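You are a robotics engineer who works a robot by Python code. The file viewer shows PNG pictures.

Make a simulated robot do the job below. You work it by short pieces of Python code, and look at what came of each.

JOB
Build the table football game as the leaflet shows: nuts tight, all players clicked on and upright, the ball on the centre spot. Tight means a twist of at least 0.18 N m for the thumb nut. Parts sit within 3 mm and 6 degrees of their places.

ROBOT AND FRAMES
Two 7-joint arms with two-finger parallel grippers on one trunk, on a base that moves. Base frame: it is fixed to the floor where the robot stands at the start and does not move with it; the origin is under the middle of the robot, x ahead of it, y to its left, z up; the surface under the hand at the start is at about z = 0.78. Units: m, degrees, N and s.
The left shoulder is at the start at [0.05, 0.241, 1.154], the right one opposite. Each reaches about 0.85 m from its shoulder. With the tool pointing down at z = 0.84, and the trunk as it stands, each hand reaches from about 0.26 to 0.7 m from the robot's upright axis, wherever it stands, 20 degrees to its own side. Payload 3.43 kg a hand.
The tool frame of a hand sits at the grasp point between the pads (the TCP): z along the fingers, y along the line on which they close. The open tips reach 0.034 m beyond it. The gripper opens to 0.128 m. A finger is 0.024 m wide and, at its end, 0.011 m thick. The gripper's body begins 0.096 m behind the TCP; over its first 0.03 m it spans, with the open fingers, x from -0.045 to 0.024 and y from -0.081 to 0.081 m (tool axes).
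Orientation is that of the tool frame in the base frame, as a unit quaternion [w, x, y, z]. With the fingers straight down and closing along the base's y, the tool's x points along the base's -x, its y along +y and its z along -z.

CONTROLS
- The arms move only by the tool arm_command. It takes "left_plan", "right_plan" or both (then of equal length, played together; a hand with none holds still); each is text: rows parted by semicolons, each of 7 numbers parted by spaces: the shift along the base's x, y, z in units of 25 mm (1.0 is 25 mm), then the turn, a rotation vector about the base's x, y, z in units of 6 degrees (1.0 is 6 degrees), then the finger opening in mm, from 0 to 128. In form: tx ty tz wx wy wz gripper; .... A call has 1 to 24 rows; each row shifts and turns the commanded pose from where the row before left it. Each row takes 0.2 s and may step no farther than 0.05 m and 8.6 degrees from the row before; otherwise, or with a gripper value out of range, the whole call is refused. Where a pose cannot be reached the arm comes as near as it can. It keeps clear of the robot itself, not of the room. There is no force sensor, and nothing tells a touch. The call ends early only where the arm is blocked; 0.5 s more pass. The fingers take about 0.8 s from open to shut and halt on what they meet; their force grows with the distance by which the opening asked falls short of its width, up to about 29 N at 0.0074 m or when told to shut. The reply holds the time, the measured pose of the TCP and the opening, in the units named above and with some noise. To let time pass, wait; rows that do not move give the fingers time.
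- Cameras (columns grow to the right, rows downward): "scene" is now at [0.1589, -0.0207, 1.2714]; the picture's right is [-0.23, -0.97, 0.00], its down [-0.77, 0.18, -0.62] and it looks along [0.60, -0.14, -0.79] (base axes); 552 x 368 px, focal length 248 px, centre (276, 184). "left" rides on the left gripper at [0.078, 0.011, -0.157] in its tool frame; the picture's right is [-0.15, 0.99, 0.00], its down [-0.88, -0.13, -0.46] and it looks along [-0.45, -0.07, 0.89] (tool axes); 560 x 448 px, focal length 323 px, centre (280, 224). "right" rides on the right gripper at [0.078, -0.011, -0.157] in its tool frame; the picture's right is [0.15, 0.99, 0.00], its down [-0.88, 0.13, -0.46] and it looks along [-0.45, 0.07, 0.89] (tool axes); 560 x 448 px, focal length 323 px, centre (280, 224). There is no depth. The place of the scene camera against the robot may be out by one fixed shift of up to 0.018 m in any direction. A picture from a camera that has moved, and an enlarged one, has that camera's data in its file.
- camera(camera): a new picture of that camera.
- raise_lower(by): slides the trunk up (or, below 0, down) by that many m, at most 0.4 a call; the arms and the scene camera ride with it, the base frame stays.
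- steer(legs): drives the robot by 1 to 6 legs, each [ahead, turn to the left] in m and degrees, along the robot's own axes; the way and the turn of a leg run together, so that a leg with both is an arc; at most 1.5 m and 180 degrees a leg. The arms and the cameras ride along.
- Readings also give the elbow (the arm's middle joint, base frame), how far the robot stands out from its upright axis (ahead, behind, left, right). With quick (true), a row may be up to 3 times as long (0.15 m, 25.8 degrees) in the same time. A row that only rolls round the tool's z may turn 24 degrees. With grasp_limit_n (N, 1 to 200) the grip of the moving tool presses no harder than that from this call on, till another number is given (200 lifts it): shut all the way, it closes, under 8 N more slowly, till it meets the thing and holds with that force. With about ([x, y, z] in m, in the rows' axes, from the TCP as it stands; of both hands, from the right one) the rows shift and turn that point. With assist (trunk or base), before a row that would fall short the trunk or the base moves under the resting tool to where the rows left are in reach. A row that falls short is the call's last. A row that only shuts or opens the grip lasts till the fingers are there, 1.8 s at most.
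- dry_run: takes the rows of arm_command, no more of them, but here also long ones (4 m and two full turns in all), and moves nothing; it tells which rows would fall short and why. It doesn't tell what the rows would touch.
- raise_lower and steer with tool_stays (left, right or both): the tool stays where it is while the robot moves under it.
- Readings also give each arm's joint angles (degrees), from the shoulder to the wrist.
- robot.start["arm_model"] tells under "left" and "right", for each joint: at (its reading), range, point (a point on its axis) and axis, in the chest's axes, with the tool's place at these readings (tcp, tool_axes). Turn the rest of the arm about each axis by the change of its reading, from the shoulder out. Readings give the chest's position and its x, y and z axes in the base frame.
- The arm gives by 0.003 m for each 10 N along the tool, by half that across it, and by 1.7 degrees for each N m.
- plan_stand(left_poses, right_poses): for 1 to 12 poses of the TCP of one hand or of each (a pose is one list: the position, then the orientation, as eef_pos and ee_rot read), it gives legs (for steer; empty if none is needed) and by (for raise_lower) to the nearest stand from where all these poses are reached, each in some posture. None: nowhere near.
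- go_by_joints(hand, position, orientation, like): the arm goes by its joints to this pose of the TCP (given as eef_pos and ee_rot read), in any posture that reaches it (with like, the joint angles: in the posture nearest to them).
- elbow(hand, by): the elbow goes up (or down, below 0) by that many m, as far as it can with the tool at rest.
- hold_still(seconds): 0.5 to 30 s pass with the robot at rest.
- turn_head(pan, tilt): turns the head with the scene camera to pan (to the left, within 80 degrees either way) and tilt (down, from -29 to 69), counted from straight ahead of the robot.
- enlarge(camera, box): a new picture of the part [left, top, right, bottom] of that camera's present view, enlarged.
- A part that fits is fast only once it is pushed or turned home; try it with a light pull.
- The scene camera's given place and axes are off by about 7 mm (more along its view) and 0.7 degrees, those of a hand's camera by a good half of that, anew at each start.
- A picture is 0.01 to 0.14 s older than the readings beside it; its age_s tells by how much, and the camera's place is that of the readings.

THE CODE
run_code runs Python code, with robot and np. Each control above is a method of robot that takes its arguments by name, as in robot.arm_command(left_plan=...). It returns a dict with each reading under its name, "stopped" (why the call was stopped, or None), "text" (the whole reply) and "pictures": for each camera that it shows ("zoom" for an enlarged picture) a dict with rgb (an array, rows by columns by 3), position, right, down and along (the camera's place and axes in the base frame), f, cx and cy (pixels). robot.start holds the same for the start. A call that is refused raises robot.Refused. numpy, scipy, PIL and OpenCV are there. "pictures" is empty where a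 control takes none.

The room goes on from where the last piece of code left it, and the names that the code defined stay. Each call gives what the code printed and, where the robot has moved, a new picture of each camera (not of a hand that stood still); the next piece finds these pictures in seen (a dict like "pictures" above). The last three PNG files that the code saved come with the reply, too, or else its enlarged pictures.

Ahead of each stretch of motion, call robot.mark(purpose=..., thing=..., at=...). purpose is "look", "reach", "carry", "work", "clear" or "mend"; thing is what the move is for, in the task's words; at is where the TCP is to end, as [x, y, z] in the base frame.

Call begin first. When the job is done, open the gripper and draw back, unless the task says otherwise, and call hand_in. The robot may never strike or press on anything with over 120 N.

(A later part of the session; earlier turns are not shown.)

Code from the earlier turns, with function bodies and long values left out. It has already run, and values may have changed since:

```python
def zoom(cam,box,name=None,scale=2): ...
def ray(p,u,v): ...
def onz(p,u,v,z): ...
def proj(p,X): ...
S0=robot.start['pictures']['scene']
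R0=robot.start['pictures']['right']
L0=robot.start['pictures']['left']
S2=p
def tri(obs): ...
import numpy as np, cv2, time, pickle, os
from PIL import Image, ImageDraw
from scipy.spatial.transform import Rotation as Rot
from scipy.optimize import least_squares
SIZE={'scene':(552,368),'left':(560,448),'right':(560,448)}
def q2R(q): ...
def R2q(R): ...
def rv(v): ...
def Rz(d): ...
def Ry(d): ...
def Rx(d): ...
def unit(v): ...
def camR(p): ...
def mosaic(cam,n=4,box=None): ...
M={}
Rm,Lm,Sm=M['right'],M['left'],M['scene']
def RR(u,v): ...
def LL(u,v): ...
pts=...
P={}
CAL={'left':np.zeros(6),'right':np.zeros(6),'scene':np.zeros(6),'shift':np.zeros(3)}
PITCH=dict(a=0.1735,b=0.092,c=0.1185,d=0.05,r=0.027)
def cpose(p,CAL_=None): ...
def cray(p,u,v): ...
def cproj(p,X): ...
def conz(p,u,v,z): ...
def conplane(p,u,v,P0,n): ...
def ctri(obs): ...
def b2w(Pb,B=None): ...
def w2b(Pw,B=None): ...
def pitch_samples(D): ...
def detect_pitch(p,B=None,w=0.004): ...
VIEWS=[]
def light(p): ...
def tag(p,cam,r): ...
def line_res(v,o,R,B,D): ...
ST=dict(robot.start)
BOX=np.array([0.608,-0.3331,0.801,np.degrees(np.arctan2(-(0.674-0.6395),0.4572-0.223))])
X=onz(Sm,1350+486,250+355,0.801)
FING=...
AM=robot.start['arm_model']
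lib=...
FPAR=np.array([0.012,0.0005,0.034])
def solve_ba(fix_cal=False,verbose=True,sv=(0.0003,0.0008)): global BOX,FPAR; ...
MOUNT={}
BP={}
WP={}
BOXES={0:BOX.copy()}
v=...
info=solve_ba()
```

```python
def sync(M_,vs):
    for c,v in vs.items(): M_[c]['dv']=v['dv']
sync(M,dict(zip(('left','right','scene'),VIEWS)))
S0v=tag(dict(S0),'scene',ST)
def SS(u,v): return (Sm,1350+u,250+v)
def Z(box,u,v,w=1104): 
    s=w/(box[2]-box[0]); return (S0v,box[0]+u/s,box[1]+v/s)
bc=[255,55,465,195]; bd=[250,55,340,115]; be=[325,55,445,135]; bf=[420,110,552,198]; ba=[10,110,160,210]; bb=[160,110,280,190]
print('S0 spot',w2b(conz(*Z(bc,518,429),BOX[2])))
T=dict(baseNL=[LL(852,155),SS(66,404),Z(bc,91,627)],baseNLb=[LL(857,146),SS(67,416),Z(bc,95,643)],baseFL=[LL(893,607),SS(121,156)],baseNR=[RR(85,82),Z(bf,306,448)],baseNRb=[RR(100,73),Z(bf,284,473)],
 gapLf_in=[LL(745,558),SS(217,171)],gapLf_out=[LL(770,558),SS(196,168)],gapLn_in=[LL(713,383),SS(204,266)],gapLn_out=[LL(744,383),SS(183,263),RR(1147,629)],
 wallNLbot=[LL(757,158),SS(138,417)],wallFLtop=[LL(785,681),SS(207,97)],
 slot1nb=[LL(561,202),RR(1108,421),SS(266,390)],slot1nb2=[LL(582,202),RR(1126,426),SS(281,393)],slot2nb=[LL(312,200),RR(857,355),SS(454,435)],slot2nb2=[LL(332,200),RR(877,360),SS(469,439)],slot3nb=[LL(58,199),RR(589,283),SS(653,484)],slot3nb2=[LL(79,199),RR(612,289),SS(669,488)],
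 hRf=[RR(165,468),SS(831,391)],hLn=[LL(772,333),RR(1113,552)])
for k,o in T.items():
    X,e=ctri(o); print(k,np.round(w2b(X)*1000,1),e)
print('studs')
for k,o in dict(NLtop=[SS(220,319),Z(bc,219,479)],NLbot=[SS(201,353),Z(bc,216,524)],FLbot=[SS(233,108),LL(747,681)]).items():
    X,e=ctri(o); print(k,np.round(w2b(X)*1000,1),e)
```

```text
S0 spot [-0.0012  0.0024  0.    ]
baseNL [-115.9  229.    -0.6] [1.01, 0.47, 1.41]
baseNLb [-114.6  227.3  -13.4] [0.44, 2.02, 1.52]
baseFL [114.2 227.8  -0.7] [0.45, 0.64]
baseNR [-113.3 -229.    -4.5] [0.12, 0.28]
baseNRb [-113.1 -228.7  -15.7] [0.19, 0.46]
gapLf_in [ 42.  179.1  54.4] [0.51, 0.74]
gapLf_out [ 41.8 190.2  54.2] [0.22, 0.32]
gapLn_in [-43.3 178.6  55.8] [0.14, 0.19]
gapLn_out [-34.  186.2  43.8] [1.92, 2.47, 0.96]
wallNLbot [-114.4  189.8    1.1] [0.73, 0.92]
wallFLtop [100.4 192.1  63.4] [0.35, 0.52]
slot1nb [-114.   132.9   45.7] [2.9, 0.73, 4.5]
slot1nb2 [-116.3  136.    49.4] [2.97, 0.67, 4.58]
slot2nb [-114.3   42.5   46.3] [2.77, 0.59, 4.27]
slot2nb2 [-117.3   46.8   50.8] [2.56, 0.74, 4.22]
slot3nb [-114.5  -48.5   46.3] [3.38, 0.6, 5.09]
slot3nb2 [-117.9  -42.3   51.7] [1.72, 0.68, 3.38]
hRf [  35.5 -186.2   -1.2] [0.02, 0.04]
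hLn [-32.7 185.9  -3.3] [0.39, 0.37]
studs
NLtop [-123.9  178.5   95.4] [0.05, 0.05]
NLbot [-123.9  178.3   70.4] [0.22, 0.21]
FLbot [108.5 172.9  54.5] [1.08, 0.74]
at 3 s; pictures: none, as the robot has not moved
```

```python
lib=r'''
TILES=[]
def crop(p,c,half,size):
    """square-ish crop of a stored view round pixel c, as a view of its own"""
    if np.isscalar(size): size=(size,size)
    s=size[0]/(2*half); x0=c[0]-half; y0=c[1]-half*size[1]/size[0]
    A=np.array([[s,0,-x0*s+0.5*s-0.5],[0,s,-y0*s+0.5*s-0.5]])
    q=dict(p); q['rgb']=cv2.warpAffine(p['rgb'],A,size,flags=cv2.INTER_CUBIC); q['f']=p['f']*s; q['cx']=(p['cx']-x0)*s; q['cy']=(p['cy']-y0)*s
    return q
def cropX(p,X,half_m,size):
    o,R=cpose(p); d=((np.asarray(X)-o)@R)[2]
    return crop(p,cproj(p,X),half_m/d*p['f'],size)
def draw(p,segs,col=(255,0,255),pts=None):
    q=dict(p); im=np.ascontiguousarray(p['rgb']).copy(); ov=im.copy()
    for s in segs:
        uv=cproj(p,np.asarray(s))-0.5
        if np.abs(uv).max()>2e4: continue
        cv2.polylines(ov,[np.round(uv*16).astype(np.int32)],False,col,1,cv2.LINE_AA,4)
    if pts is not None:
        for X in pts:
            u,v=cproj(p,X)-0.5
            for a,b in (((-9,0),(-3,0)),((3,0),(9,0)),((0,-9),(0,-3)),((0,3),(0,9))):
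                cv2.line(ov,(int((u+a[0])*16),int((v+a[1])*16)),(int((u+b[0])*16),int((v+b[1])*16)),col,1,cv2.LINE_AA,4)
    q['rgb']=cv2.addWeighted(ov,0.8,im,0.2,0); return q
def gam(p,g=0.6):
    q=dict(p); q['rgb']=(255*(p['rgb']/255.)**g).astype(np.uint8); return q
MONT={}
def montage(views,name='a.png',cols=None):
    cols=cols or len(views); h=max(v['rgb'].shape[0] for v in views); w=max(v['rgb'].shape[1] for v in views); rows=-(-len(views)//cols)
    out=np.zeros((rows*h,cols*w,3),np.uint8); T=[]
    for k,v in enumerate(views):
        x,y=(k%cols)*w,(k//cols)*h; a=v['rgb']; out[y:y+a.shape[0],x:x+a.shape[1]]=a; T.append((x,y,w,h,light(v)))
    Image.fromarray(out).save(name); MONT[name[0]]=T
def mp(n,u,v):
    for x,y,w,h,p in (MONT[n] if isinstance(n,str) else n):
        if x<=u<x+w and y<=v<y+h: return (p,u-x,v-y)
def boxsegs(lo,hi):
    S=[]
    for ax in range(3):
        o=[a for a in range(3) if a!=ax]
        for i in (0,1):
            for j in (0,1):
                a=np.array(lo,float); a[o[0]]=(lo,hi)[i][o[0]]; a[o[1]]=(lo,hi)[j][o[1]]; b=a.copy(); b[ax]=hi[ax]; S.append(np.array([a,b]))
    return S
def circ(c,r,n=(0,0,1),k=32):
    n=unit(n); a=unit(np.cross(n,[1,0,0] if abs(n[0])<0.9 else [0,1,0])); b=np.cross(n,a); t=np.linspace(0,2*np.pi,k+1)
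    return np.asarray(c)+r*(np.outer(np.cos(t),a)+np.outer(np.sin(t),b))
def xf(segs,R,t): return [np.asarray(s)@R.T+t for s in segs]
def box_model(G):
    S=boxsegs([-G['W'],-G['L'],-G['T']],[G['W'],G['L'],G['z0']])
    for sx in (1,-1):
        for x in (G['Wi'],G['W']):
            pr=[[x*sx,-G['Lo'],G['z0']],[x*sx,-G['Lo'],G['H']]]
            for y in G['slots']:
                w=G['sw']; c=G['ch']
                pr+=[[x*sx,y-w-c,G['H']],[x*sx,y-w,G['H']-c],[x*sx,y-w,G['sb']],[x*sx,y+w,G['sb']],[x*sx,y+w,G['H']-c],[x*sx,y+w+c,G['H']]]
            pr+=[[x*sx,G['Lo'],G['H']],[x*sx,G['Lo'],G['z0']]]; S.append(np.array(pr))
        for sy in (1,-1):
            S+=boxsegs([sx*G['gap'],sy*G['Li'],G['z0']],[sx*G['Wi'],sy*G['Lo'],G['H']])
            S.append(circ([sx*G['hx'],sy*G['hy'],G['z0']],G['hr']))
            for z in (G['H'],G['sh']): S.append(circ([sx*G['sx'],sy*G['sy'],z],0.003))
    return [b2w(s) for s in S]
'''
open('lib4.py','w').write(lib); exec(lib)
for k,o in T.items():
    o=[x for x in o if x[0]['cam']!='scene']
    if len(o)==2:
        X,e=ctri(o); print(k,np.round(w2b(X)*1000,1),e)
G=dict(W=0.114,L=0.228,T=0.0125,z0=-0.0005,Wi=0.098,Lo=0.190,Li=0.179,H=0.055,gap=0.042,slots=[-0.137,-0.0455,0.0455,0.137],sw=0.0045,ch=0.002,sb=0.0455,hx=0.0355,hy=0.186,hr=0.003,sx=0.106,sy=0.175,sh=0.083)
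def chk():
    S=box_model(G)
    montage([draw(cropX(Lm,b2w(x),0.035,400),S) for x in ([-0.106,0.135,0.05],[0.07,0.185,0.03],[0.106,0.16,0.055])]+[draw(cropX(Rm,b2w(x),0.035,400),S) for x in ([-0.106,-0.137,0.05],[-0.106,0.045,0.05],[0.05,-0.185,0.03])]+[draw(cropX(Sm,b2w(x),0.04,400),S) for x in ([-0.106,0.16,0.06],[0.106,0.16,0.06],[-0.04,0.19,0.02])],'a.png',3)
chk()
```

```text
gapLn_out [-34.2 185.7  42.9] [1.22, 1.17]
slot1nb [-115.4  130.9   48.1] [0.24, 0.19]
slot1nb2 [-114.9  138.1   47.1] [0.14, 0.11]
slot2nb [-115.8   41.2   48.9] [0.18, 0.1]
slot2nb2 [-115.8   48.2   48.6] [0.14, 0.08]
slot3nb [-116.7  -49.2   50.2] [0.07, 0.03]
slot3nb2 [-116.7  -41.7   50.2] [0.06, 0.03]
hLn [-32.7 185.9  -3.3] [0.39, 0.37]
at 3 s; pictures: a.png
```

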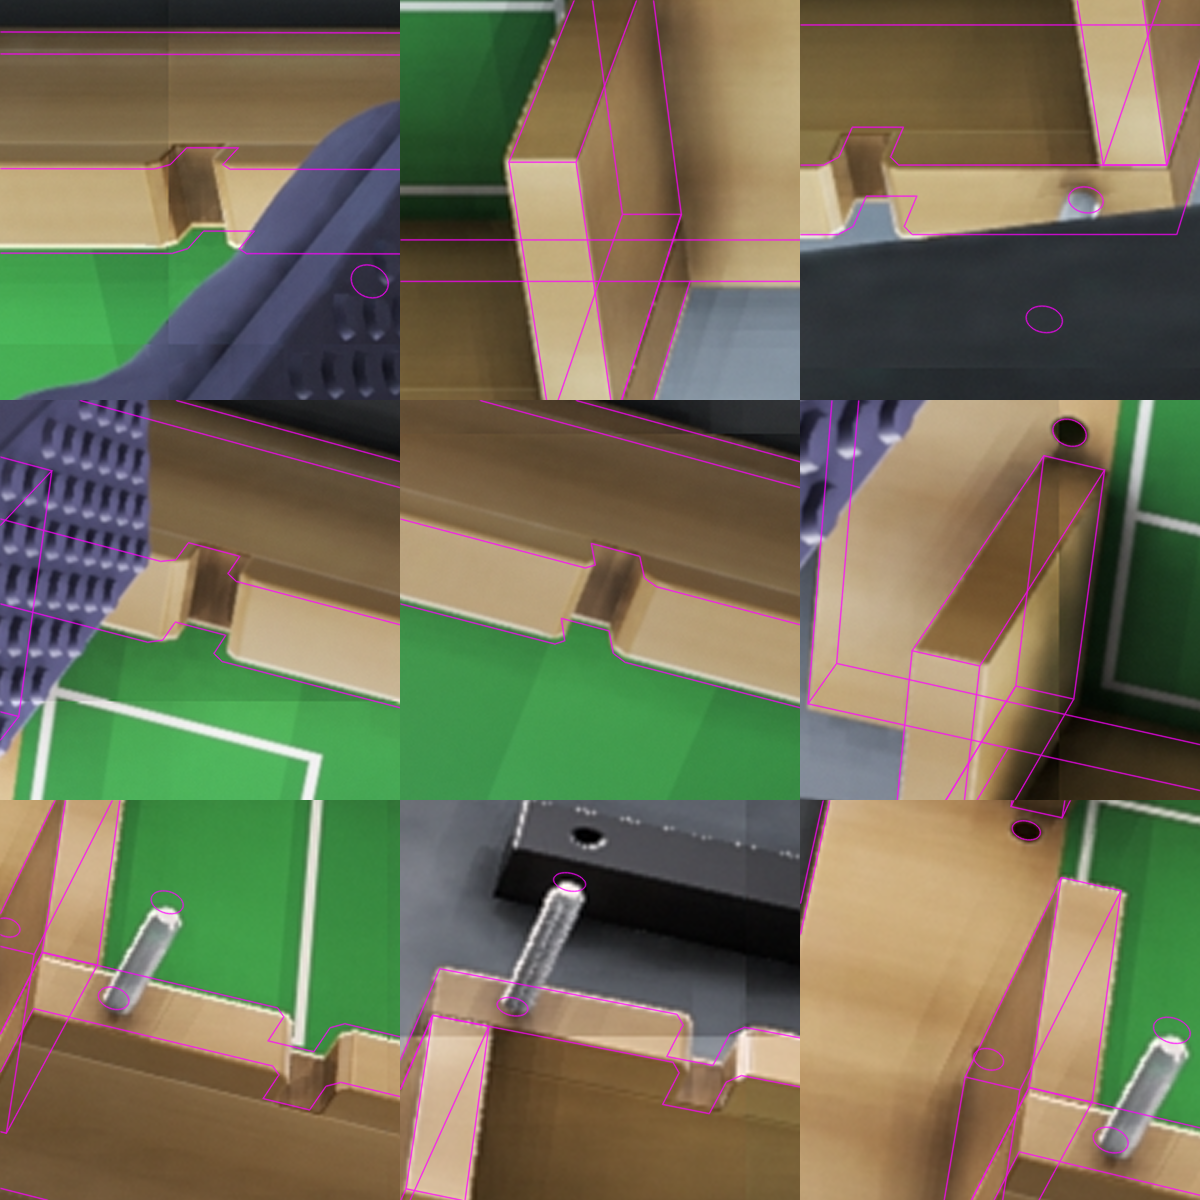

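```python
G.update(slots=[-0.135,-0.045,0.045,0.135],Wi=0.0985,W=0.1143,H=0.0545,sb=0.046,sx=0.1064,sy=0.174,sh=0.080)
ZT=BOX[2]-0.0128
gA=conz(Lm,1065,600+235,0.80); gB=conz(Lm,1325,600+445,0.80); print(gA,gB)
def hz(cam,X,half_m,size,r=None):
    """fresh enlarged view round a world point"""
    p=LAST[cam]; o,R=cpose(p); d=((np.asarray(X)-o)@R)[2]; W,H=SIZE[cam]; s=p['f']/ (247.6 if cam=='scene' else 322.6)
    u,v=cproj(p,X)/s; sz=(size,size) if np.isscalar(size) else size
    hw=half_m/d*p['f']/s; hh=hw*sz[1]/sz[0]; k=max(hw/(W/2),hh/(H/2),1/6.)*1.03; k=min(k,1)
    bw,bh=k*W,k*H
    x0=int(np.clip(round(u-bw/2),0,W-np.ceil(bw))); y0=int(np.clip(round(v-bh/2),0,H-np.ceil(bh)))
    z=robot.enlarge(camera=cam,box=[x0,y0,int(x0+np.ceil(bw)),int(y0+np.ceil(bh))])['pictures']['zoom']
    q=tag(dict(z),cam,ST)
    if 'dv' in p: q['dv']=p['dv']
    return cropX(q,X,half_m,size)
LAST={c:light(M[c]) for c in M}
montage([hz('left',gA,0.065,600),hz('scene',gA,0.065,600),hz('left',gB,0.065,600),hz('scene',gB,0.065,600)],'a.png',2)
```

```text
[ 0.5727 -0.0106  0.8   ] [0.6904 0.0868 0.8   ]
at 3 s; pictures: a.png
```

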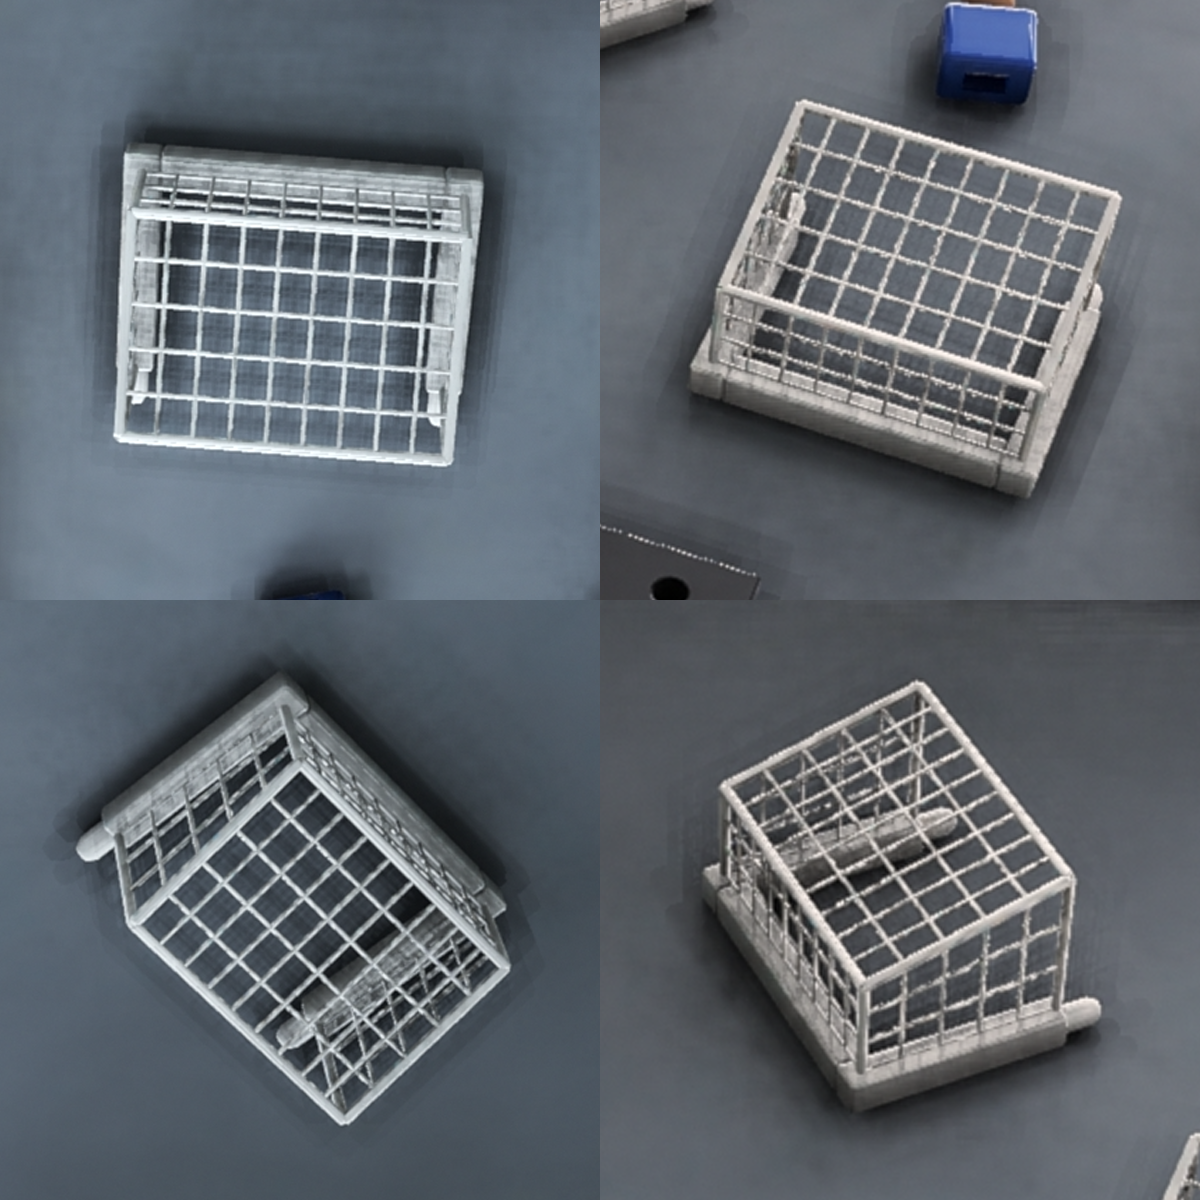

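```python
GA={};GB={}
for D_,L_ in ((GA,dict(bbm=[(118,438),(1117,196)],bbp=[(450,462),(802,104)],tbm=[(135,213),(1042,386)],tbp=[(467,238),(720,290)],pm=[(138,403),(1096,287)],pp=[(437,425),(798,195)],fm=[(127,145),(1031,496)],fp=[(483,171),(692,391)])),
              (GB,dict(bbm=[(133,922),(1072,880)],bbp=[(345,1119),(918,686)],tbm=[(302,766),(865,986)],tbp=[(506,966),(724,787)],pm=[(79,855),(1100,1008)],pp=[(279,1046),(955,819)],fm=[(280,672),(855,1110)]))):
    for k,o in L_.items():
        D_[k],e=ctri([mp('a',*x) for x in o]); print(k,D_[k],e)
    ey=unit((D_['bbp']-D_['bbm']+D_['tbp']-D_['tbm'])*[1,1,0]); ex=np.cross(ey,[0,0,1]); c=(D_['bbp']+D_['bbm'])/2*[1,1,0]+[0,0,ZT]
    print('yaw',np.degrees(np.arctan2(ex[1],ex[0])))
    for k in D_: print('  ',k,np.round(np.array([ex,ey,[0,0,1]])@(D_[k]-c)*1000,1))
```

```text
bbm [ 0.5887 -0.0517  0.8228] [0.0, 0.01]
bbp [0.6053 0.0169 0.822 ] [0.27, 0.38]
tbm [ 0.5432 -0.0403  0.8114] [0.2, 0.27]
tbp [0.5595 0.0276 0.8099] [0.23, 0.32]
pm [ 0.6001 -0.054   0.7832] [0.69, 0.93]
pp [0.6143 0.0139 0.786 ] [0.13, 0.18]
fm [ 0.5388 -0.044   0.7815] [0.15, 0.19]
fp [0.557  0.0316 0.7794] [0.51, 0.68]
yaw -13.553519580760153
   bbm [ -0.  -35.3  38.7]
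   bbp [ 0.  35.3 37.9]
   tbm [-46.9 -34.9  27.3]
   tbp [-47.   34.9  25.9]
   pm [ 11.6 -34.9  -0.8]
   pp [ 9.5 34.5  2. ]
   fm [-50.4 -39.5  -2.6]
   fp [-50.4  38.3  -4.6]
bbm [0.6753 0.0497 0.8226] [0.2, 0.29]
bbp [0.7323 0.0901 0.8232] [0.09, 0.13]
tbm [0.651  0.0886 0.8096] [0.11, 0.16]
tbp [0.7055 0.1281 0.8122] [0.1, 0.15]
pm [0.6818 0.0408 0.7845] [0.04, 0.05]
pp [0.7421 0.081  0.7821] [0.2, 0.3]
fm [0.6436 0.0886 0.7822] [0.0, 0.0]
yaw -54.37012932075808
   bbm [ -0.2 -34.9  38.6]
   bbp [ 0.2 34.9 39.2]
   tbm [-46.  -32.   25.6]
   tbp [-46.3  35.3  28.2]
   pm [ 10.9 -34.8   0.5]
   pp [13.3 37.6 -2. ]
   fm [-50.2 -38.   -1.8]
at 3 s; pictures: none, as the robot has not moved
```

```python
ZT=0.781
def at(box,u,v,h): return conz(*Z(box,u,v),ZT+h)
PART=dict(
 rkH=at(ba,340,497,0.009),rkHip=at(ba,980,510,0.009),rkFoot=at(ba,1024,425,0.008),rkE=at(bb,405,664,0.006),
 b3H=at(ba,76,290,0.009),b3Hip=at(ba,668,283,0.009),b3Foot=at(ba,716,215,0.008),b3E=at(ba,1080,288,0.006),
 nut1=at(ba,647,144,0.018),nut2=at(ba,914,127,0.018),ball=at(ba,792,135,0.011),nut3=at(bd,181,168,0.018),nut4=at(bf,576,631,0.018),
 redB=at(bd,213,283,0.016),redBh=at(bd,228,338,0.008),blueB=at(bd,417,212,0.016),blueBh=at(bd,396,263,0.008),
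 blue1=at(bb,720,275,0.016),blue1h=at(bb,713,252,0.008),green=at(bf,422,330,0.016),greenh=at(bf,357,354,0.008),red2=at(bf,580,335,0.016),red2h=at(bf,515,311,0.008),
 yellow=at(bf,547,442,0.016),yellowh=at(bf,563,501,0.008),blue3=at(bf,860,592,0.016),blue3h=at(bf,875,653,0.008),red3=at(bf,757,676,0.016),red3h=at(bf,710,640,0.008),
 rail1a=at(ba,442,651,0.015),rail1b=conz(Sm,550+656,230+447,ZT+0.015),rail2a=at(bd,482,373,0.015),rail2b=at(be,625,269,0.015),
 r3E=at(bd,662,240,0.006),r3Hip=at(be,195,172,0.009),r3Foot=at(be,211,235,0.008),r3H=at(be,729,158,0.009),bkE=at(be,972,118,0.006),bkH=at(bf,383,173,0.009),
 tFL=conz(S2v:=tag(dict(S2),'scene',ST),105,118,ZT),tFR=conz(S0v,551.5,207,ZT),tBR=conz(S0v,437,67,ZT),tB=conz(S0v,255,68.7,ZT),leafL=at(ba,750,102,0),leafR=at(bd,30,590,0),leafL2=conz(Sm,550+333,230+62,ZT),leafR2=conz(Sm,550+873,230+110,ZT))
for k,v in PART.items(): print(k,v[:2],'box',w2b(v)[:2])
lib=r'''
def _axes(h):
    m=AM[h]; return np.array(m['point']),np.array([unit(a) for a in m['axis']]),np.array(m['at']),np.array(m['range'])
KIN={h:_axes(h) for h in ('left','right')}
def _rot(a,t):
    c,s=np.cos(t),np.sin(t); K=np.array([[0,-a[2],a[1]],[a[2],0,-a[0]],[-a[1],a[0],0]]); return np.eye(3)+s*K+(1-c)*K@K
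T0={}
for h in KIN:
    U,_,Vt=np.linalg.svd(np.array(AM[h]['tool_axes']).T); T0[h]=(np.array(AM[h]['tcp']),U@Vt)
def fk(h,q,jac=False):
    pts,ax,at_,_=KIN[h]; R=np.eye(3); t=np.zeros(3); Pj=[];A=[]
    for i in range(7):
        Pj.append(R@pts[i]+t); A.append(R@ax[i])
        Ri=_rot(ax[i],np.radians(q[i]-at_[i])); t=t+R@(pts[i]-Ri@pts[i]); R=R@Ri
    p=R@T0[h][0]+t; Rt=R@T0[h][1]
    if not jac: return p,Rt,np.array(Pj)
    A=np.array(A);Pj=np.array(Pj); return p,Rt,np.vstack([np.cross(A,p-Pj).T,A.T])
def ik(h,p,R,q0,it=60,center=0.0):
    lo,hi=KIN[h][3][:,0]+2,KIN[h][3][:,1]-2; q=np.clip(np.array(q0,float),lo,hi); Wt=np.array([1,1,1,.25,.25,.25])
    for k in range(it):
        pp,Rt,J=fk(h,q,True); e=np.r_[p-pp,Rot.from_matrix(R@Rt.T).as_rotvec()]*Wt; J=J*Wt[:,None]
        if np.linalg.norm(e)<2e-4 and (k>8 or not center): break
        free=np.ones(7,bool)
        for _ in range(3):
            Jf=J*free; Ji=Jf.T@np.linalg.inv(Jf@Jf.T+1e-4*np.eye(6)); dq=Ji@e
            if center and k<it-10:
                x=(q-(lo+hi)/2)/((hi-lo)/2); dq=dq+(np.eye(7)-Ji@Jf)@(-center*x**5*free)
            dq=np.degrees(dq); dq*=min(1,15/(np.abs(dq).max()+1e-9)); bad=((q+dq<lo)|(q+dq>hi))&free&((q<=lo+1e-6)|(q>=hi-1e-6))
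            if not bad.any(): break
            free&=~bad
        q=np.clip(q+dq,lo,hi)
    pp,Rt,_=fk(h,q); return q,np.linalg.norm(p-pp)+0.25*np.linalg.norm(Rot.from_matrix(R@Rt.T).as_rotvec())
def stand_now(): return np.array([*ST['chest position'][:2],np.degrees(np.arctan2(ST['chest axes'][0][1],ST['chest axes'][0][0])),ST['chest position'][2]])
def to_chest(p,R,S):
    Rc=Rz(S[2]); return Rc.T@(np.asarray(p)-[S[0],S[1],S[3]]),Rc.T@R
def margin(h,q): return float(np.minimum(q-KIN[h][3][:,0],KIN[h][3][:,1]-q).min())
def ik_all(h,p,R,S,n=14,seed=0):
    rng=np.random.default_rng(seed); pc,Rc=to_chest(p,R,S); out=[]
    for k in range(n):
        q0=rng.uniform(KIN[h][3][:,0],KIN[h][3][:,1])*0.8+0.1*KIN[h][3].sum(1); q,e=ik(h,pc,Rc,q0,center=0.3)
        if e<1e-3: out.append(q)
    return sorted(out,key=lambda q:-margin(h,q))
def frame(z,x):
    z=unit(z); x=unit(np.asarray(x,float)-z*(z@np.asarray(x,float))); return np.stack([x,np.cross(z,x),z],1)
def hdir(a): return np.array([np.cos(np.radians(a)),np.sin(np.radians(a)),0])
UP=np.array([0,0,1.])
def tool(az,tilt,flip=False):
    """fingers point down, tilted by tilt toward azimuth az; camera on the side opposite to az (under side); flip: camera on top"""
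    R=Rz(az)@Ry(-tilt)@np.diag([-1.,1,-1]); return R@Rz(180) if flip else R
'''
open('lib5.py','w').write(lib); exec(lib)
print(tool(0,45))
for h in KIN:
    print(h,fk(h,np.zeros(7))[0],fk(h,np.zeros(7))[1],fk(h,np.zeros(7))[2], fk(h,np.zeros(7),True)[2][3:].T)
```

```text
rkH [0.6399 0.424 ] box [-0.081   0.7524]
rkHip [0.5866 0.2176] box [-0.1028  0.5403]
rkFoot [0.6228 0.2071] box [-0.0654  0.5354]
rkE [0.5473 0.0759] box [-0.1204  0.3944]
b3H [0.7671 0.5473] box [0.0262 0.8933]
b3Hip [0.7222 0.3383] box [0.0131 0.68  ]
b3Foot [0.758  0.3287] box [0.05   0.6758]
b3E [0.6891 0.1937] box [0.0021 0.5321]
nut1 [0.7931 0.3543] box [0.0809 0.7064]
nut2 [0.7803 0.2562] box [0.0829 0.6075]
ball [0.7958 0.306 ] box [0.0907 0.6591]
nut3 [ 1.0116 -0.1641] box [0.3746 0.2266]
nut4 [ 0.3808 -0.5617] box [-0.1895 -0.261 ]
redB [ 0.9512 -0.1613] box [0.3145 0.2203]
redBh [ 0.9359 -0.1622] box [0.2995 0.2172]
blueB [ 0.9752 -0.2263] box [0.348  0.1597]
blueBh [ 0.9636 -0.2174] box [0.3351 0.1668]
blue1 [ 0.6643 -0.0229] box [0.0101 0.3142]
blue1h [ 0.6837 -0.0223] box [0.0292 0.3177]
green [ 0.4923 -0.6026] box [-0.0731 -0.2848]
greenh [ 0.4937 -0.5862] box [-0.0742 -0.2683]
red2 [ 0.4795 -0.6482] box [-0.0789 -0.3317]
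red2h [ 0.499  -0.6472] box [-0.0598 -0.3278]
yellow [ 0.4436 -0.6065] box [-0.1206 -0.2959]
yellowh [ 0.4276 -0.6047] box [-0.1368 -0.2965]
blue3 [ 0.3758 -0.6504] box [-0.1812 -0.3495]
blue3h [ 0.3607 -0.6483] box [-0.1964 -0.3497]
red3 [ 0.3578 -0.6003] box [-0.2065 -0.3026]
red3h [ 0.3747 -0.6075] box [-0.1887 -0.3072]
rail1a [0.5606 0.3694] box [-0.1513  0.6865]
rail1b [0.4891 0.0281] box [-0.1708  0.3383]
rail2a [ 0.8911 -0.2238] box [0.2644 0.1496]
rail2b [ 0.8182 -0.5627] box [ 0.2431 -0.1965]
r3E [ 0.9615 -0.2967] box [0.3449 0.088 ]
r3Hip [ 0.9272 -0.4428] box [ 0.3329 -0.0615]
r3Foot [ 0.8852 -0.432 ] box [ 0.2897 -0.0572]
r3H [ 0.8891 -0.6482] box [ 0.326  -0.2704]
bkE [ 0.8993 -0.7623] box [ 0.3532 -0.3816]
bkH [ 0.5648 -0.6496] box [ 0.0056 -0.3203]
tFL [0.5789 0.5807] box [-0.1648  0.8982]
tFR [ 0.3069 -0.6746] box [-0.2456 -0.3838]
tBR [ 0.9088 -0.7984] box [ 0.368  -0.4159]
tB [ 1.054  -0.1346] box [0.4121 0.2621]
leafL [0.8364 0.3335] box [0.1268 0.6923]
leafR [ 0.8431 -0.0899] box [0.1969 0.2747]
leafL2 [0.8349 0.3303] box [0.1258 0.689 ]
leafR2 [ 0.8462 -0.0937] box [0.2005 0.2714]
[[-0.7071  0.      0.7071]
 [ 0.      1.      0.    ]
 [-0.7071  0.     -0.7071]]
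left [ 0.0499  0.2411 -0.8459] [[-1.      0.0002  0.0002]
 [ 0.0002  1.     -0.0001]
 [-0.0002 -0.0001 -1.    ]] [[ 0.05    0.1767  0.    ]
 [ 0.05    0.2411  0.    ]
 [ 0.05    0.2412 -0.093 ]
 [ 0.07    0.2412 -0.31  ]
 [ 0.05    0.2412 -0.4059]
 [ 0.05    0.2412 -0.6099]
 [ 0.0499  0.2411 -0.6649]] [[ 0.     -1.      0.    ]
 [ 1.      0.      0.0001]
 [-0.0001  0.      1.    ]
 [ 0.     -1.      0.0001]
 [-0.0001  0.0001  1.    ]
 [-0.0001 -1.      0.0002]
 [-0.0002  0.0001  1.    ]]
right [ 0.0498 -0.2411 -0.846 ] [[-1.      0.     -0.0002]
 [ 0.      1.      0.0002]
 [ 0.0002  0.0002 -1.    ]] [[ 0.05   -0.1768  0.    ]
 [ 0.05   -0.2412  0.    ]
 [ 0.05   -0.2413 -0.093 ]
 [ 0.0699 -0.2412 -0.31  ]
 [ 0.0499 -0.2412 -0.4059]
 [ 0.0499 -0.2412 -0.61  ]
 [ 0.0499 -0.2411 -0.665 ]] [[ 0.     -1.      0.    ]
 [-1.      0.      0.0001]
 [-0.0001  0.0001 -1.    ]
 [-0.0001 -1.     -0.0001]
 [-0.0002  0.0001 -1.    ]
 [-0.0001 -1.     -0.0002]
 [-0.0002  0.0002 -1.    ]]
at 3 s; pictures: none, as the robot has not moved
```

```python
TN=hdir(-12.2); TV=hdir(-12.2+90)
def uv_(X): return np.round([X@TN,X@TV,X[2]],3)
montage([crop(Sm,(1820,1200),330,600),crop(Sm,(720,800),260,600),crop(Rm,(1800,400),440,600),crop(Lm,(1700,450),500,600)],'a.png',2)
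g=[276,184,552,368]
print('foot R',uv_(conz(*Z(g,377,321,828),0)))
for z in (0.40,0.45,0.5): print('mid shelf',z,uv_(conz(*Z(g,528,214,828),z)),uv_(conz(*Z(g,10,220,828),z)))
for z in (0.1,0.15): print('low shelf',z,uv_(conz(*Z(g,404,299,828),z)),uv_(conz(*Z(g,10,305,828),z)))
print('top',uv_(conz(*Z(g,10,80,828),ZT)),uv_(conz(*Z(g,800,69,828),ZT)),uv_(PART['tFL']))
```

```text
foot R [ 0.461 -0.577  0.   ]
mid shelf 0.4 [ 0.48  -0.603  0.4  ] [0.48  0.009 0.4  ]
mid shelf 0.45 [ 0.461 -0.566  0.45 ] [0.461 0.009 0.45 ]
mid shelf 0.5 [ 0.442 -0.53   0.5  ] [0.442 0.01  0.5  ]
low shelf 0.1 [ 0.467 -0.58   0.1  ] [0.465 0.008 0.1  ]
low shelf 0.15 [ 0.454 -0.554  0.15 ] [0.452 0.008 0.15 ]
top [0.441 0.011 0.781] [ 0.443 -0.575  0.781] [0.443 0.69  0.781]
at 3 s; pictures: a.png
```

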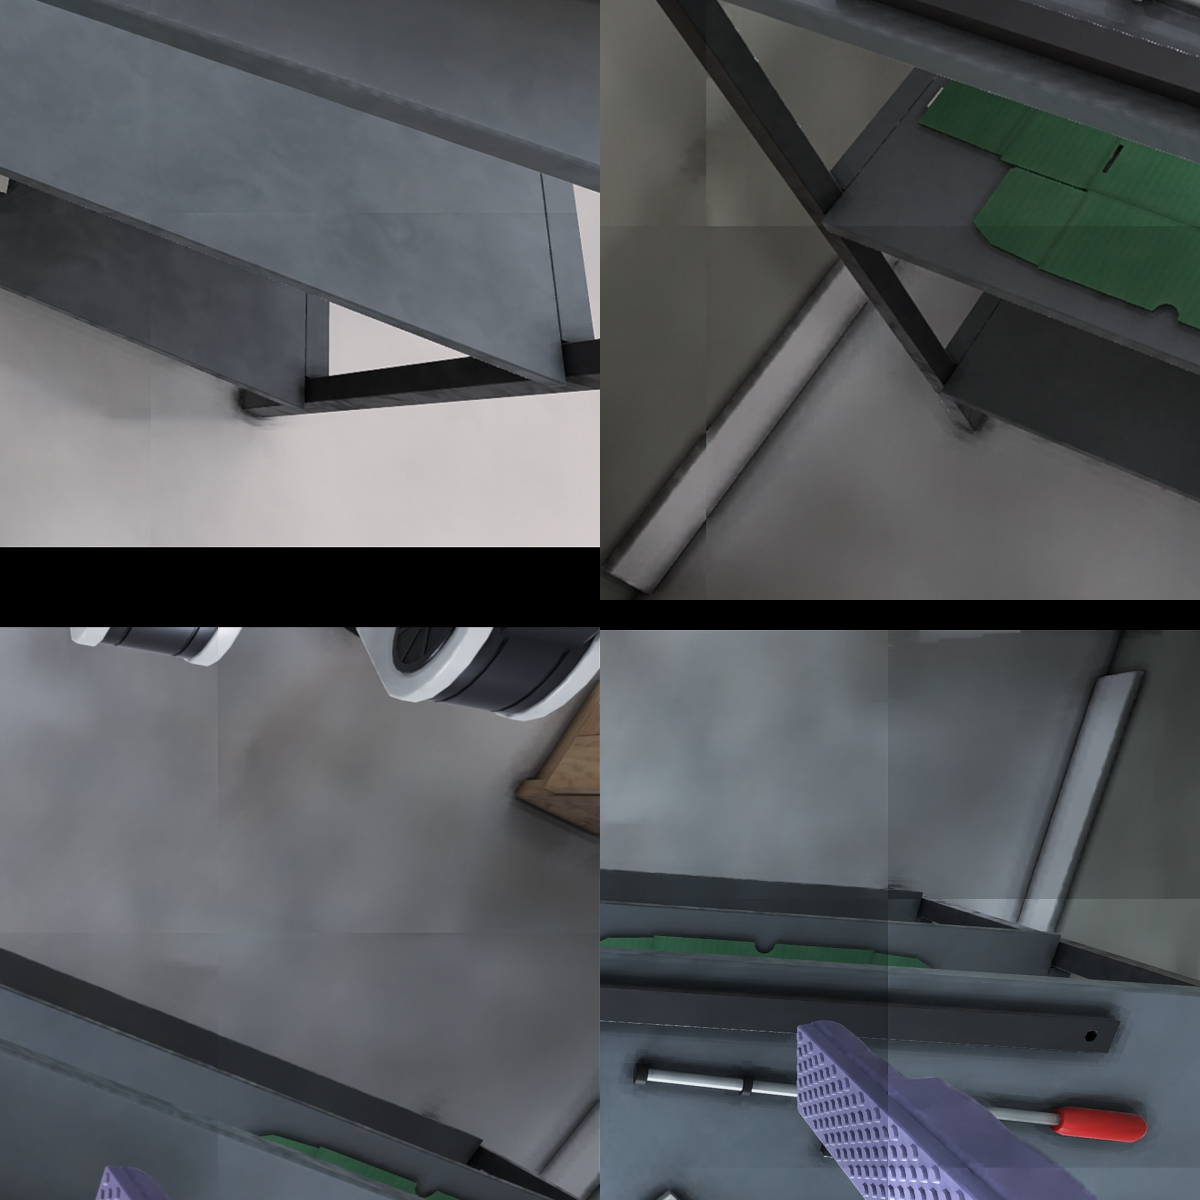

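```python
robot.mark(purpose='look',thing='floor to the right of the robot',at=[0.3767,-0.3405,1.0592])
ST=robot.turn_head(pan=-75,tilt=42)
p=ST['pictures'].get('scene') or robot.camera(camera='scene')['pictures']['scene']
S3=tag(dict(p),'scene',ST)
print(ST['text'])
```

```text
t: 4.5
left_eef_pos: [0.4393, 0.029, 1.1235]
left_ee_rot: [0.0, -0.001, 1.0, -0.002]
left_grip_width: 0.1281
left_joint angles: [129.1, 12.8, -105.9, 81.4, -51.7, 90.7, -116.5]
left_elbow: [0.2906, 0.2878, 1.3416]
right_eef_pos: [0.3767, -0.3405, 1.0592]
right_ee_rot: [0.0, 0.0, 1.0, 0.0]
right_grip_width: 0.128
right_joint angles: [-15.8, 125.4, 24.5, 113.0, -56.7, 81.5, -146.9]
right_elbow: [0.1168, -0.4863, 1.3282]
trunk travel left (down, up): [-0.325, 0.076]
robot x, y, heading: [0.001, 0.0004, 0.1]
stands out: [0.485, 0.28, 0.358, 0.564]
chest position: [0.0001, -0.0001, 1.154]
chest axes: [[1.0, 0.0, 0.0], [0.0, 1.0, 0.0], [0.0, 0.0, 1.0]]
head pan, tilt: [-74.9, 41.9]
at 5 s; pictures: scene
```

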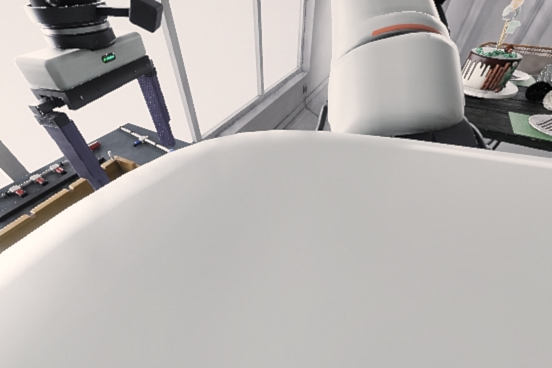

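```python
for u,v in ((465,120),(490,135),(551,145),(460,95),(490,92),(322,110)):
    print((u,v),[conz(S3,u,v,z)[:2] for z in (0.45,0.75,0.9)])
LAST['scene']=light(S3)
z1=tag(dict(zoom('scene',[0,0,210,140])),'scene',ST)
z2=tag(dict(zoom('scene',[100,110,192,171])),'scene',ST)
z3=tag(dict(zoom('scene',[300,20,552,188])),'scene',ST)
z4=tag(dict(zoom('scene',[0,140,92,201])),'scene',ST)
montage([z1,z2,z3,z4],'a.png',2)
```

```text
(465, 120) [array([-0.7256, -1.9052]), array([-0.4258, -1.243 ]), array([-0.2759, -0.9119])]
(490, 135) [array([-0.8222, -1.7334]), array([-0.4871, -1.134 ]), array([-0.3195, -0.8343])]
(551, 145) [array([-1.1267, -1.7013]), array([-0.6802, -1.1136]), array([-0.457 , -0.8198])]
(460, 95) [array([-0.7986, -2.3491]), array([-0.4721, -1.5245]), array([-0.3088, -1.1122])]
(490, 92) [array([-1.0478, -2.4766]), array([-0.6302, -1.6054]), array([-0.4213, -1.1698])]
(322, 110) [array([ 0.227 , -1.8037]), array([ 0.1784, -1.1786]), array([ 0.1541, -0.866 ])]
at 5 s; pictures: a.png
```

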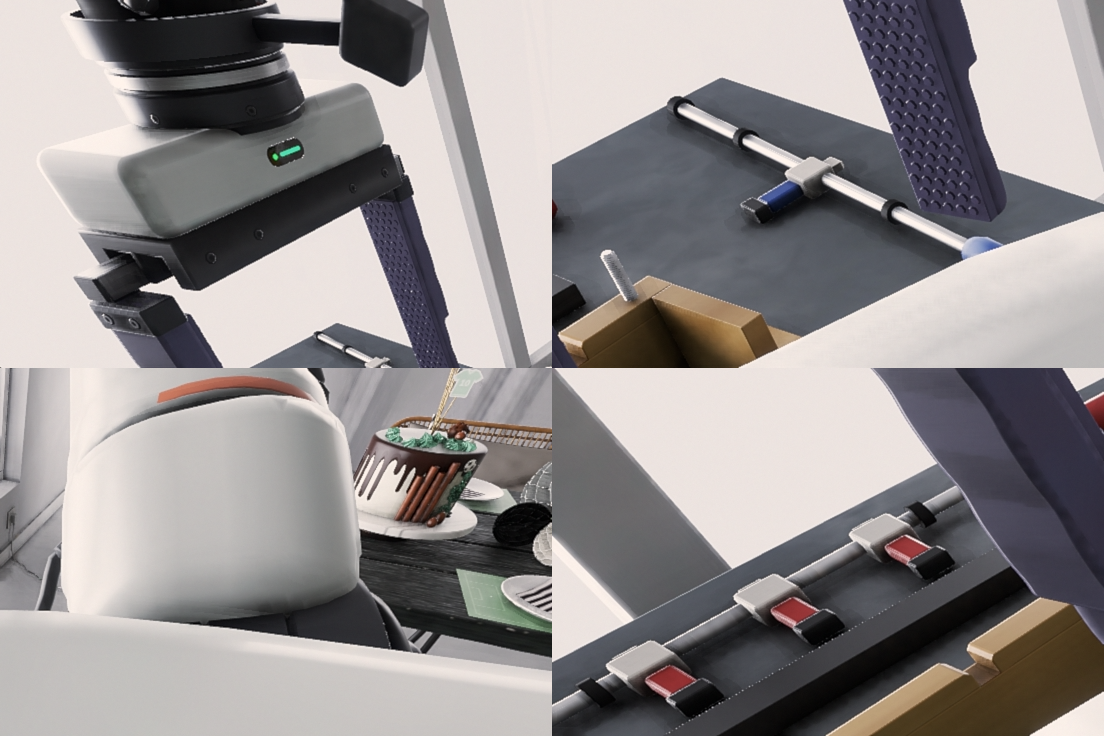

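```python
PART['bkHip']=conz(*mp('a',815,175),ZT+0.011); PART['bkFoot']=conz(*mp('a',757,210),ZT+0.008); PART['bkE']=conz(*mp('a',676,104),ZT+0.006)
print(PART['bkHip'],PART['bkFoot'],PART['bkE'],conz(*mp('a',893,211),ZT+0.01),conz(*mp('a',968,250),ZT+0.01))
def stand(u,v,d,z=1.154):
    X=u*TN+v*TV; return np.array([X[0],X[1],-12.2+d,z])
YB=BOX[3]
def tp(X,R,back=0.024): return np.asarray(X)-R[:,2]*back
def tasks():
    T_={}
    def add(n,h,X,az,tilt,flip=False): R=tool(az,tilt,flip); T_[n+'_'+h[0]]=(h,tp(X,R),R)
    for h in ('left','right'):
        add('gApick',h,[0.575,-0.012,0.805],-13.5,45)
    add('gBpick','left',[0.69,0.085,0.805],-54,45)
    add('gLplace','left',b2w([0,0.207,0.023]),YB-90,45,True); add('gRplace','right',b2w([0,-0.207,0.023]),YB+90,45,True)
    add('rkpick','left',PART['rkHip']+[0,0,0.01],-15,48); add('rkplace','left',b2w([0,0.135,0.065]),YB+90,42,True)
    add('b3pick','left',PART['b3Hip']+[0,0,0.01],-13,45); add('b3place','left',b2w([0,0.045,0.065]),YB-90,45,True)
    add('bkpick','right',[0.67,-0.687,0.79],-19,15); add('rail1','left',[0.525,0.2,0.79],-12,0); add('rail1pl','left',b2w([-0.106,0,0.06]),-9,0)
    add('nut1','left',PART['nut1'],0,0); add('nut4','right',PART['nut4'],0,0)
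    add('studFL','left',b2w([0.106,0.174,0.08]),0,0);add('studNL','left',b2w([-0.106,0.174,0.08]),0,0);add('studFR','right',b2w([0.106,-0.174,0.08]),0,0);add('studNR','right',b2w([-0.106,-0.174,0.08]),0,0)
    add('yellow','right',PART['yellow'],-6,45); add('blue3','right',PART['blue3'],-8,45); add('red2','right',PART['red2'],183,45); add('red3','right',PART['red3'],157,45)
    add('yelplace','right',b2w([0,0.135,0.07]),YB+90,45,True); add('farplace','right',b2w([0.05,0.045,0.07]),YB+90,45,True)
    return T_
def report(S,T_,names=None):
    for n,(h,p,R) in T_.items():
        if names and not any(n.startswith(k) for k in names): continue
        sol=ik_all(h,p,R,S,n=10)
        sol=[q for q in sol if fk(h,q)[2][3][2]+S[3]>0.92]
        pos=[q for q in sol if q[5]>0]; neg=[q for q in sol if q[5]<0]
        print(f'{n:12s}',*[(np.round(s[0]).astype(int).tolist(),round(margin(h,s[0]))) if s else '--' for s in (pos,neg)])
T_=tasks()
print('start'); report(stand_now(),T_,['gA','gB','rkpick'])
for S in (stand(0.22,-0.1,0),):
    print(S); report(S,T_)
```

```text
[ 0.755  -0.7001  0.792 ] [ 0.7675 -0.6629  0.789 ] [ 0.9035 -0.7556  0.787 ] [ 0.6878 -0.6802  0.791 ] [ 0.6235 -0.6574  0.791 ]
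start
gApick_l     ([77, 17, -105, 96, -153, 64, -92], 11) --
gApick_r     ([83, 3, -113, 87, -141, 80, -67], 23) --
gBpick_l     ([48, 11, -24, 56, -124, 65, 134], 34) ([55, 21, -50, 56, 76, -53, -40], 44)
rkpick_l     ([40, 53, -61, 107, -153, 48, -133], 11) --
[  0.1939  -0.1442 -12.2      1.154 ]
gApick_l     -- --
gApick_r     -- --
gBpick_l     ([37, 91, -71, 114, -70, 18, 137], 30) ([14, 91, -48, 114, 111, -18, -44], 30)
gLplace_l    ([45, 56, -60, 105, -80, 56, -54], 39) --
gRplace_r    ([66, 66, -84, 75, -48, 73, -98], 42) ([96, 2, 130, 75, -97, -97, 15], 17)
rkpick_l     ([34, 112, -101, 133, 124, 29, -45], 11) ([80, 8, 131, 133, -33, -113, -153], 2)
rkplace_l    -- ([91, -18, -114, 57, 95, -111, -15], 4)
b3pick_l     ([21, 104, -70, 100, 51, 6, 43], 43) ([-36, 49, 39, 99, 74, -49, -24], 30)
b3place_l    ([57, 32, -68, 103, -98, 57, -27], 41) --
bkpick_r     ([63, 56, -69, 74, -110, 71, -155], 17) ([84, 57, -103, 74, 85, -59, 28], 44)
rail1_l      ([-22, 126, -27, 133, -97, 30, -135], 11) ([-17, 121, -28, 133, 82, -36, 44], 11)
rail1pl_l    ([86, -4, -93, 93, -95, 88, -79], 19) --
nut1_l       ([51, 54, -26, 46, -127, 95, 170], 2) ([84, 62, -102, 46, 101, -75, -5], 40)
nut4_r       ([-28, 128, -14, 135, -96, 34, -139], 9) ([72, 93, -95, 135, 74, -73, 31], 9)
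studFL_l     ([86, 18, -86, 73, -95, 91, -113], 24) ([98, 17, -106, 73, 101, -79, 66], 36)
studNL_l     ([86, 29, -90, 123, -94, 90, -73], 21) --
studFR_r     ([85, 39, -84, 74, -95, 91, -157], 15) ([98, 38, -106, 74, 99, -81, 23], 34)
studNR_r     ([60, 67, -60, 128, -98, 99, -134], 16) ([-39, 130, 25, 128, 103, -56, 44], 16)
yellow_r     ([-14, 112, -53, 135, 136, 36, -45], 9) ([77, -10, 126, 135, -24, -110, -140], 5)
blue3_r      ([38, 116, -105, 131, 115, 22, -37], 13) ([-43, 10, 53, 131, 66, -66, -36], 13)
red2_r       ([85, -8, 121, 55, 37, 89, -49], 15) --
red3_r       ([87, 66, -119, 87, -68, 98, 27], 17) --
yelplace_r   ([63, 35, -74, 100, -85, 56, -39], 44) --
farplace_r   ([79, 42, -92, 89, -59, 53, -63], 55) --
at 5 s; pictures: none, as the robot has not moved
```

```python
lib=r'''
CMD={}   # commanded pose of each hand: [pos,R,grip_mm]
LOG=[]
def meas(h): return np.array(ST[h+'_eef_pos']),q2R(ST[h+'_ee_rot'])
def ang(Ra,Rb): return float(np.degrees(np.linalg.norm(Rot.from_matrix(Rb@Ra.T).as_rotvec())))
def slerp(Ra,Rb,s): return rv(Rot.from_matrix(Rb@Ra.T).as_rotvec()*s)@Ra
def plan(h,wps,v=0.045,w=8.0,n=None,start=None,ease=True,blend=0.6):
    """wps: list of (pos,R,grip or None). Smooth path through them; returns list of (pos,R,grip) a row"""
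    p0,R0_,g0=start or CMD[h]; K=[(np.array(p0,float),R0_,g0)]
    for x in wps:
        p,R=x[0],x[1]; g=x[2] if len(x)>2 else None
        K.append((K[-1][0] if p is None else np.array(p,float),K[-1][1] if R is None else R,K[-1][2] if g is None else g))
    d=[max(np.linalg.norm(b[0]-a[0])/v,ang(a[1],b[1])/w,1e-3) for a,b in zip(K,K[1:])]; c=np.r_[0,np.cumsum(d)]; L=c[-1]
    def raw(s):
        i=int(np.clip(np.searchsorted(c,s)-1,0,len(d)-1)); t=np.clip((s-c[i])/d[i],0,1); a,b=K[i],K[i+1]
        return a[0]+(b[0]-a[0])*t,slerp(a[1],b[1],t),a[2]+(b[2]-a[2])*t
    def at(s):
        b=min(blend,s,L-s)
        if b<1e-6: return raw(s)
        A,B,C=raw(s-b),raw(s),raw(s+b); return (A[0]+B[0]+C[0])/3,slerp(B[1],slerp(A[1],C[1],0.5),2/3),B[2]
    N=n or max(1,int(np.ceil(L+(1.0 if ease and L>0.5 else 0))))
    sp=np.ones(N)
    if ease and N>2: sp[0]=0.6; sp[-1]=0.4
    return [at(s) for s in np.cumsum(sp)/sp.sum()*L]
def rows(h,path,start=None):
    p,R,g=start or CMD[h]; out=[]
    for P_,R_,g_ in path:
        t=np.round((P_-p)/0.025,4); r=np.round(np.degrees(Rot.from_matrix(R_@R.T).as_rotvec())/6,4)
        out.append(' '.join(f'{x:.4f}' for x in (*t,*r))+f' {np.clip(g_,0,128):.1f}'); p=p+t*0.025; R=rv(np.radians(r*6))@R
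    return out
def show(r=None):
    r=r or ST
    for h in ('left','right'):
        p,R=meas(h); e=(p-CMD[h][0])*1000; er=np.degrees(Rot.from_matrix(R@CMD[h][1].T).as_rotvec())
        print(f"{h[0]} p={np.round(p,4)} err={np.round(e,1)} rot={np.round(er,2)} g={ST[h+'_grip_width']*1000:.1f} q={np.round(ST[h+'_joint angles']).astype(int).tolist()} elb={np.round(ST[h+'_elbow'],2)}")
    print('t',ST['t'],'stand',stand_now(),'stopped',ST['stopped'])
def took(r):
    global ST
    ST=r
    for c,p in r.get('pictures',{}).items():
        if c in SIZE: LAST[c]=light(tag(dict(p),c,r))
    LOG.append({k:v for k,v in r.items() if k not in('pictures','text')}|{'cams':{c:light(p) for c,p in r.get('pictures',{}).items()},'cmd':{h:tuple(CMD[h]) for h in CMD}})
def run(left=None,right=None,quiet=False,**kw):
    P_={h:list(x) for h,x in (('left',left),('right',right)) if x}; N=max(len(x) for x in P_.values())
    for h in P_: P_[h]+=[P_[h][-1]]*(N-len(P_[h]))
    k=-(-N//24); cuts=[round(N*i/k) for i in range(k+1)]
    for a,b in zip(cuts,cuts[1:]):
        r=robot.arm_command(**{h+'_plan':'; '.join(rows(h,P_[h][a:b])) for h in P_},**kw)
        for h in P_: CMD[h]=list(P_[h][b-1])
        took(r)
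        if r['stopped']:
            print('STOPPED',r['text']); show(); raise RuntimeError('stopped')
    if not quiet: show()
def dry(left=None,right=None):
    P_={h:list(x) for h,x in (('left',left),('right',right)) if x}; N=max(len(x) for x in P_.values())
    for h in P_:
        P_[h]+=[P_[h][-1]]*(N-len(P_[h]))
        if N>24: P_[h]=[P_[h][i] for i in np.unique(np.round(np.linspace(0,N-1,25)[1:]).astype(int))]
    r=robot.dry_run(**{h+'_plan':'; '.join(rows(h,P_[h])) for h in P_}); print('DRY',r['text']); return r
def both(lw,rw,**kw):
    n=max(len(plan('left',lw,**kw)),len(plan('right',rw,**kw))); return dict(left=plan('left',lw,n=n,**kw),right=plan('right',rw,n=n,**kw))
def sim(h,path,q0=None,S=None,center=0.15,pr=True):
    S=stand_now() if S is None else S; q=np.array(ST[h+'_joint angles'] if q0 is None else q0,float); worst=(999,0); emax=0; ez=9; jump=0
    for i,(p,R,g) in enumerate(path):
        qn,e=ik(h,*to_chest(p,R,S),q,it=25,center=center); jump=max(jump,np.abs(qn-q).max()); q=qn; emax=max(emax,e); worst=min(worst,(margin(h,q),i)); ez=min(ez,fk(h,q)[2][3][2]+S[3])
    if pr: print(f'sim {h} n={len(path)} end={np.round(q).astype(int).tolist()} margin={worst[0]:.0f}@{worst[1]} err={emax*1000:.1f} jump={jump:.0f} elbz={ez:.2f}')
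    return q
def mark(purpose,thing,at): robot.mark(purpose=purpose,thing=thing,at=[round(float(x),4) for x in at])
def fresh(cam):
    p=tag(dict(robot.camera(camera=cam)['pictures'][cam]),cam,ST); LAST[cam]=light(p); return p
def grip(h,g,n=1,**kw): run(**{h:[(CMD[h][0],CMD[h][1],g)]*n},**kw)
'''
open('lib6.py','w').write(lib); exec(lib)
for h in ('left','right'): CMD[h]=[*meas(h),128.]
# goal frame: x = back (depth), y across, z up; origin between the feet of the posts
def goal_pose(D_):
    ey=unit((D_['bbp']-D_['bbm']+D_['tbp']-D_['tbm'])*[1,1,0]); ex=np.cross(ey,UP); c=(D_['bbp']+D_['bbm'])/2*[1,1,0]+[0,0,ZT+0.004]
    return c,frame(-ex,UP)
GP={'A':goal_pose(GA),'B':goal_pose(GB)}
def goal_grasp(c,Rg,camtop):
    z=-(Rg[:,0]+Rg[:,2])/2**.5; x=(Rg[:,0]-Rg[:,2])*(1 if camtop else -1); R=frame(z,x)
    return c+Rg@[0.0175,0,0.019]-0.034*R[:,2],R
pA,RA=goal_grasp(*GP['A'],False); pB,RB=goal_grasp(*GP['B'],True)
SC=stand(0.22,-0.1,0)
def goal_place(s): return b2w([0,s*G['hy'],G['z0']]),Rz(BOX[3])@frame(UP,[0,s,0])
for h,(p,R),gp,s in (('right',(pA,RA),GP['A'],-1),('left',(pB,RB),GP['B'],1)):
    pre=p-0.07*R[:,2]+[0,0,0.02]
    pa=plan(h,[(pre,R,105),(p,R)]); q=sim(h,pa)
    c,Rg=goal_place(s); Rp=Rg@gp[1].T@R; pp=c+Rg@gp[1].T@(p-gp[0])
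    pb=plan(h,[(p+[0,0,0.15],R)],start=pa[-1]); q=sim(h,pb,q)
    # ride with the base
    S0_=stand_now(); Rr=Rz(SC[2]-S0_[2]); st=(Rr@(pb[-1][0]-[*S0_[:2],0])+[*SC[:2],0],Rr@R,0); print(st[0])
    pc=plan(h,[(pp+[0,0,0.1],Rp),(pp,Rp)],start=st); q=sim(h,pc,q,SC)
PL=both([(pB-0.07*RB[:,2]+[0,0,0.02],RB,105)],[(pA-0.07*RA[:,2]+[0,0,0.02],RA,105)])
r=dry(**PL); print(r.keys())
```

```text
sim right n=12 end=[-64, 145, 48, 119, -129, 44, -70] margin=2@5 err=245.2 jump=15 elbz=1.26
sim right n=5 end=[-64, 145, 65, 120, -123, 61, -75] margin=2@0 err=231.9 jump=13 elbz=1.26
[ 0.7349 -0.2686  0.9765]
sim right n=18 end=[-64, 145, -4, 77, 28, 64, -144] margin=2@0 err=155.6 jump=21 elbz=1.23
sim left n=20 end=[68, 28, -79, 57, -80, 41, -40] margin=24@0 err=0.0 jump=8 elbz=1.05
sim left n=5 end=[82, 32, -76, 67, -82, 54, -26] margin=52@0 err=0.0 jump=4 elbz=1.06
[ 0.8794 -0.185   0.9765]
sim left n=23 end=[64, 60, -84, 105, -69, 46, 121] margin=33@19 err=0.0 jump=10 elbz=1.08
DRY right hand would fall short: row 11, 12, 13, 14, 15, 16, 17, 18 (row 11: joint 1, 2 at its end (1 is at the shoulder); short by 0.007 m and 1.0 degrees; another posture of the arm reaches the last pose; with assist the robot looks for a place from which the rows are in reach)
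dict_keys(['stopped', 'text', 'right hand would fall short', 'pictures'])
at 5 s; pictures: scene
```

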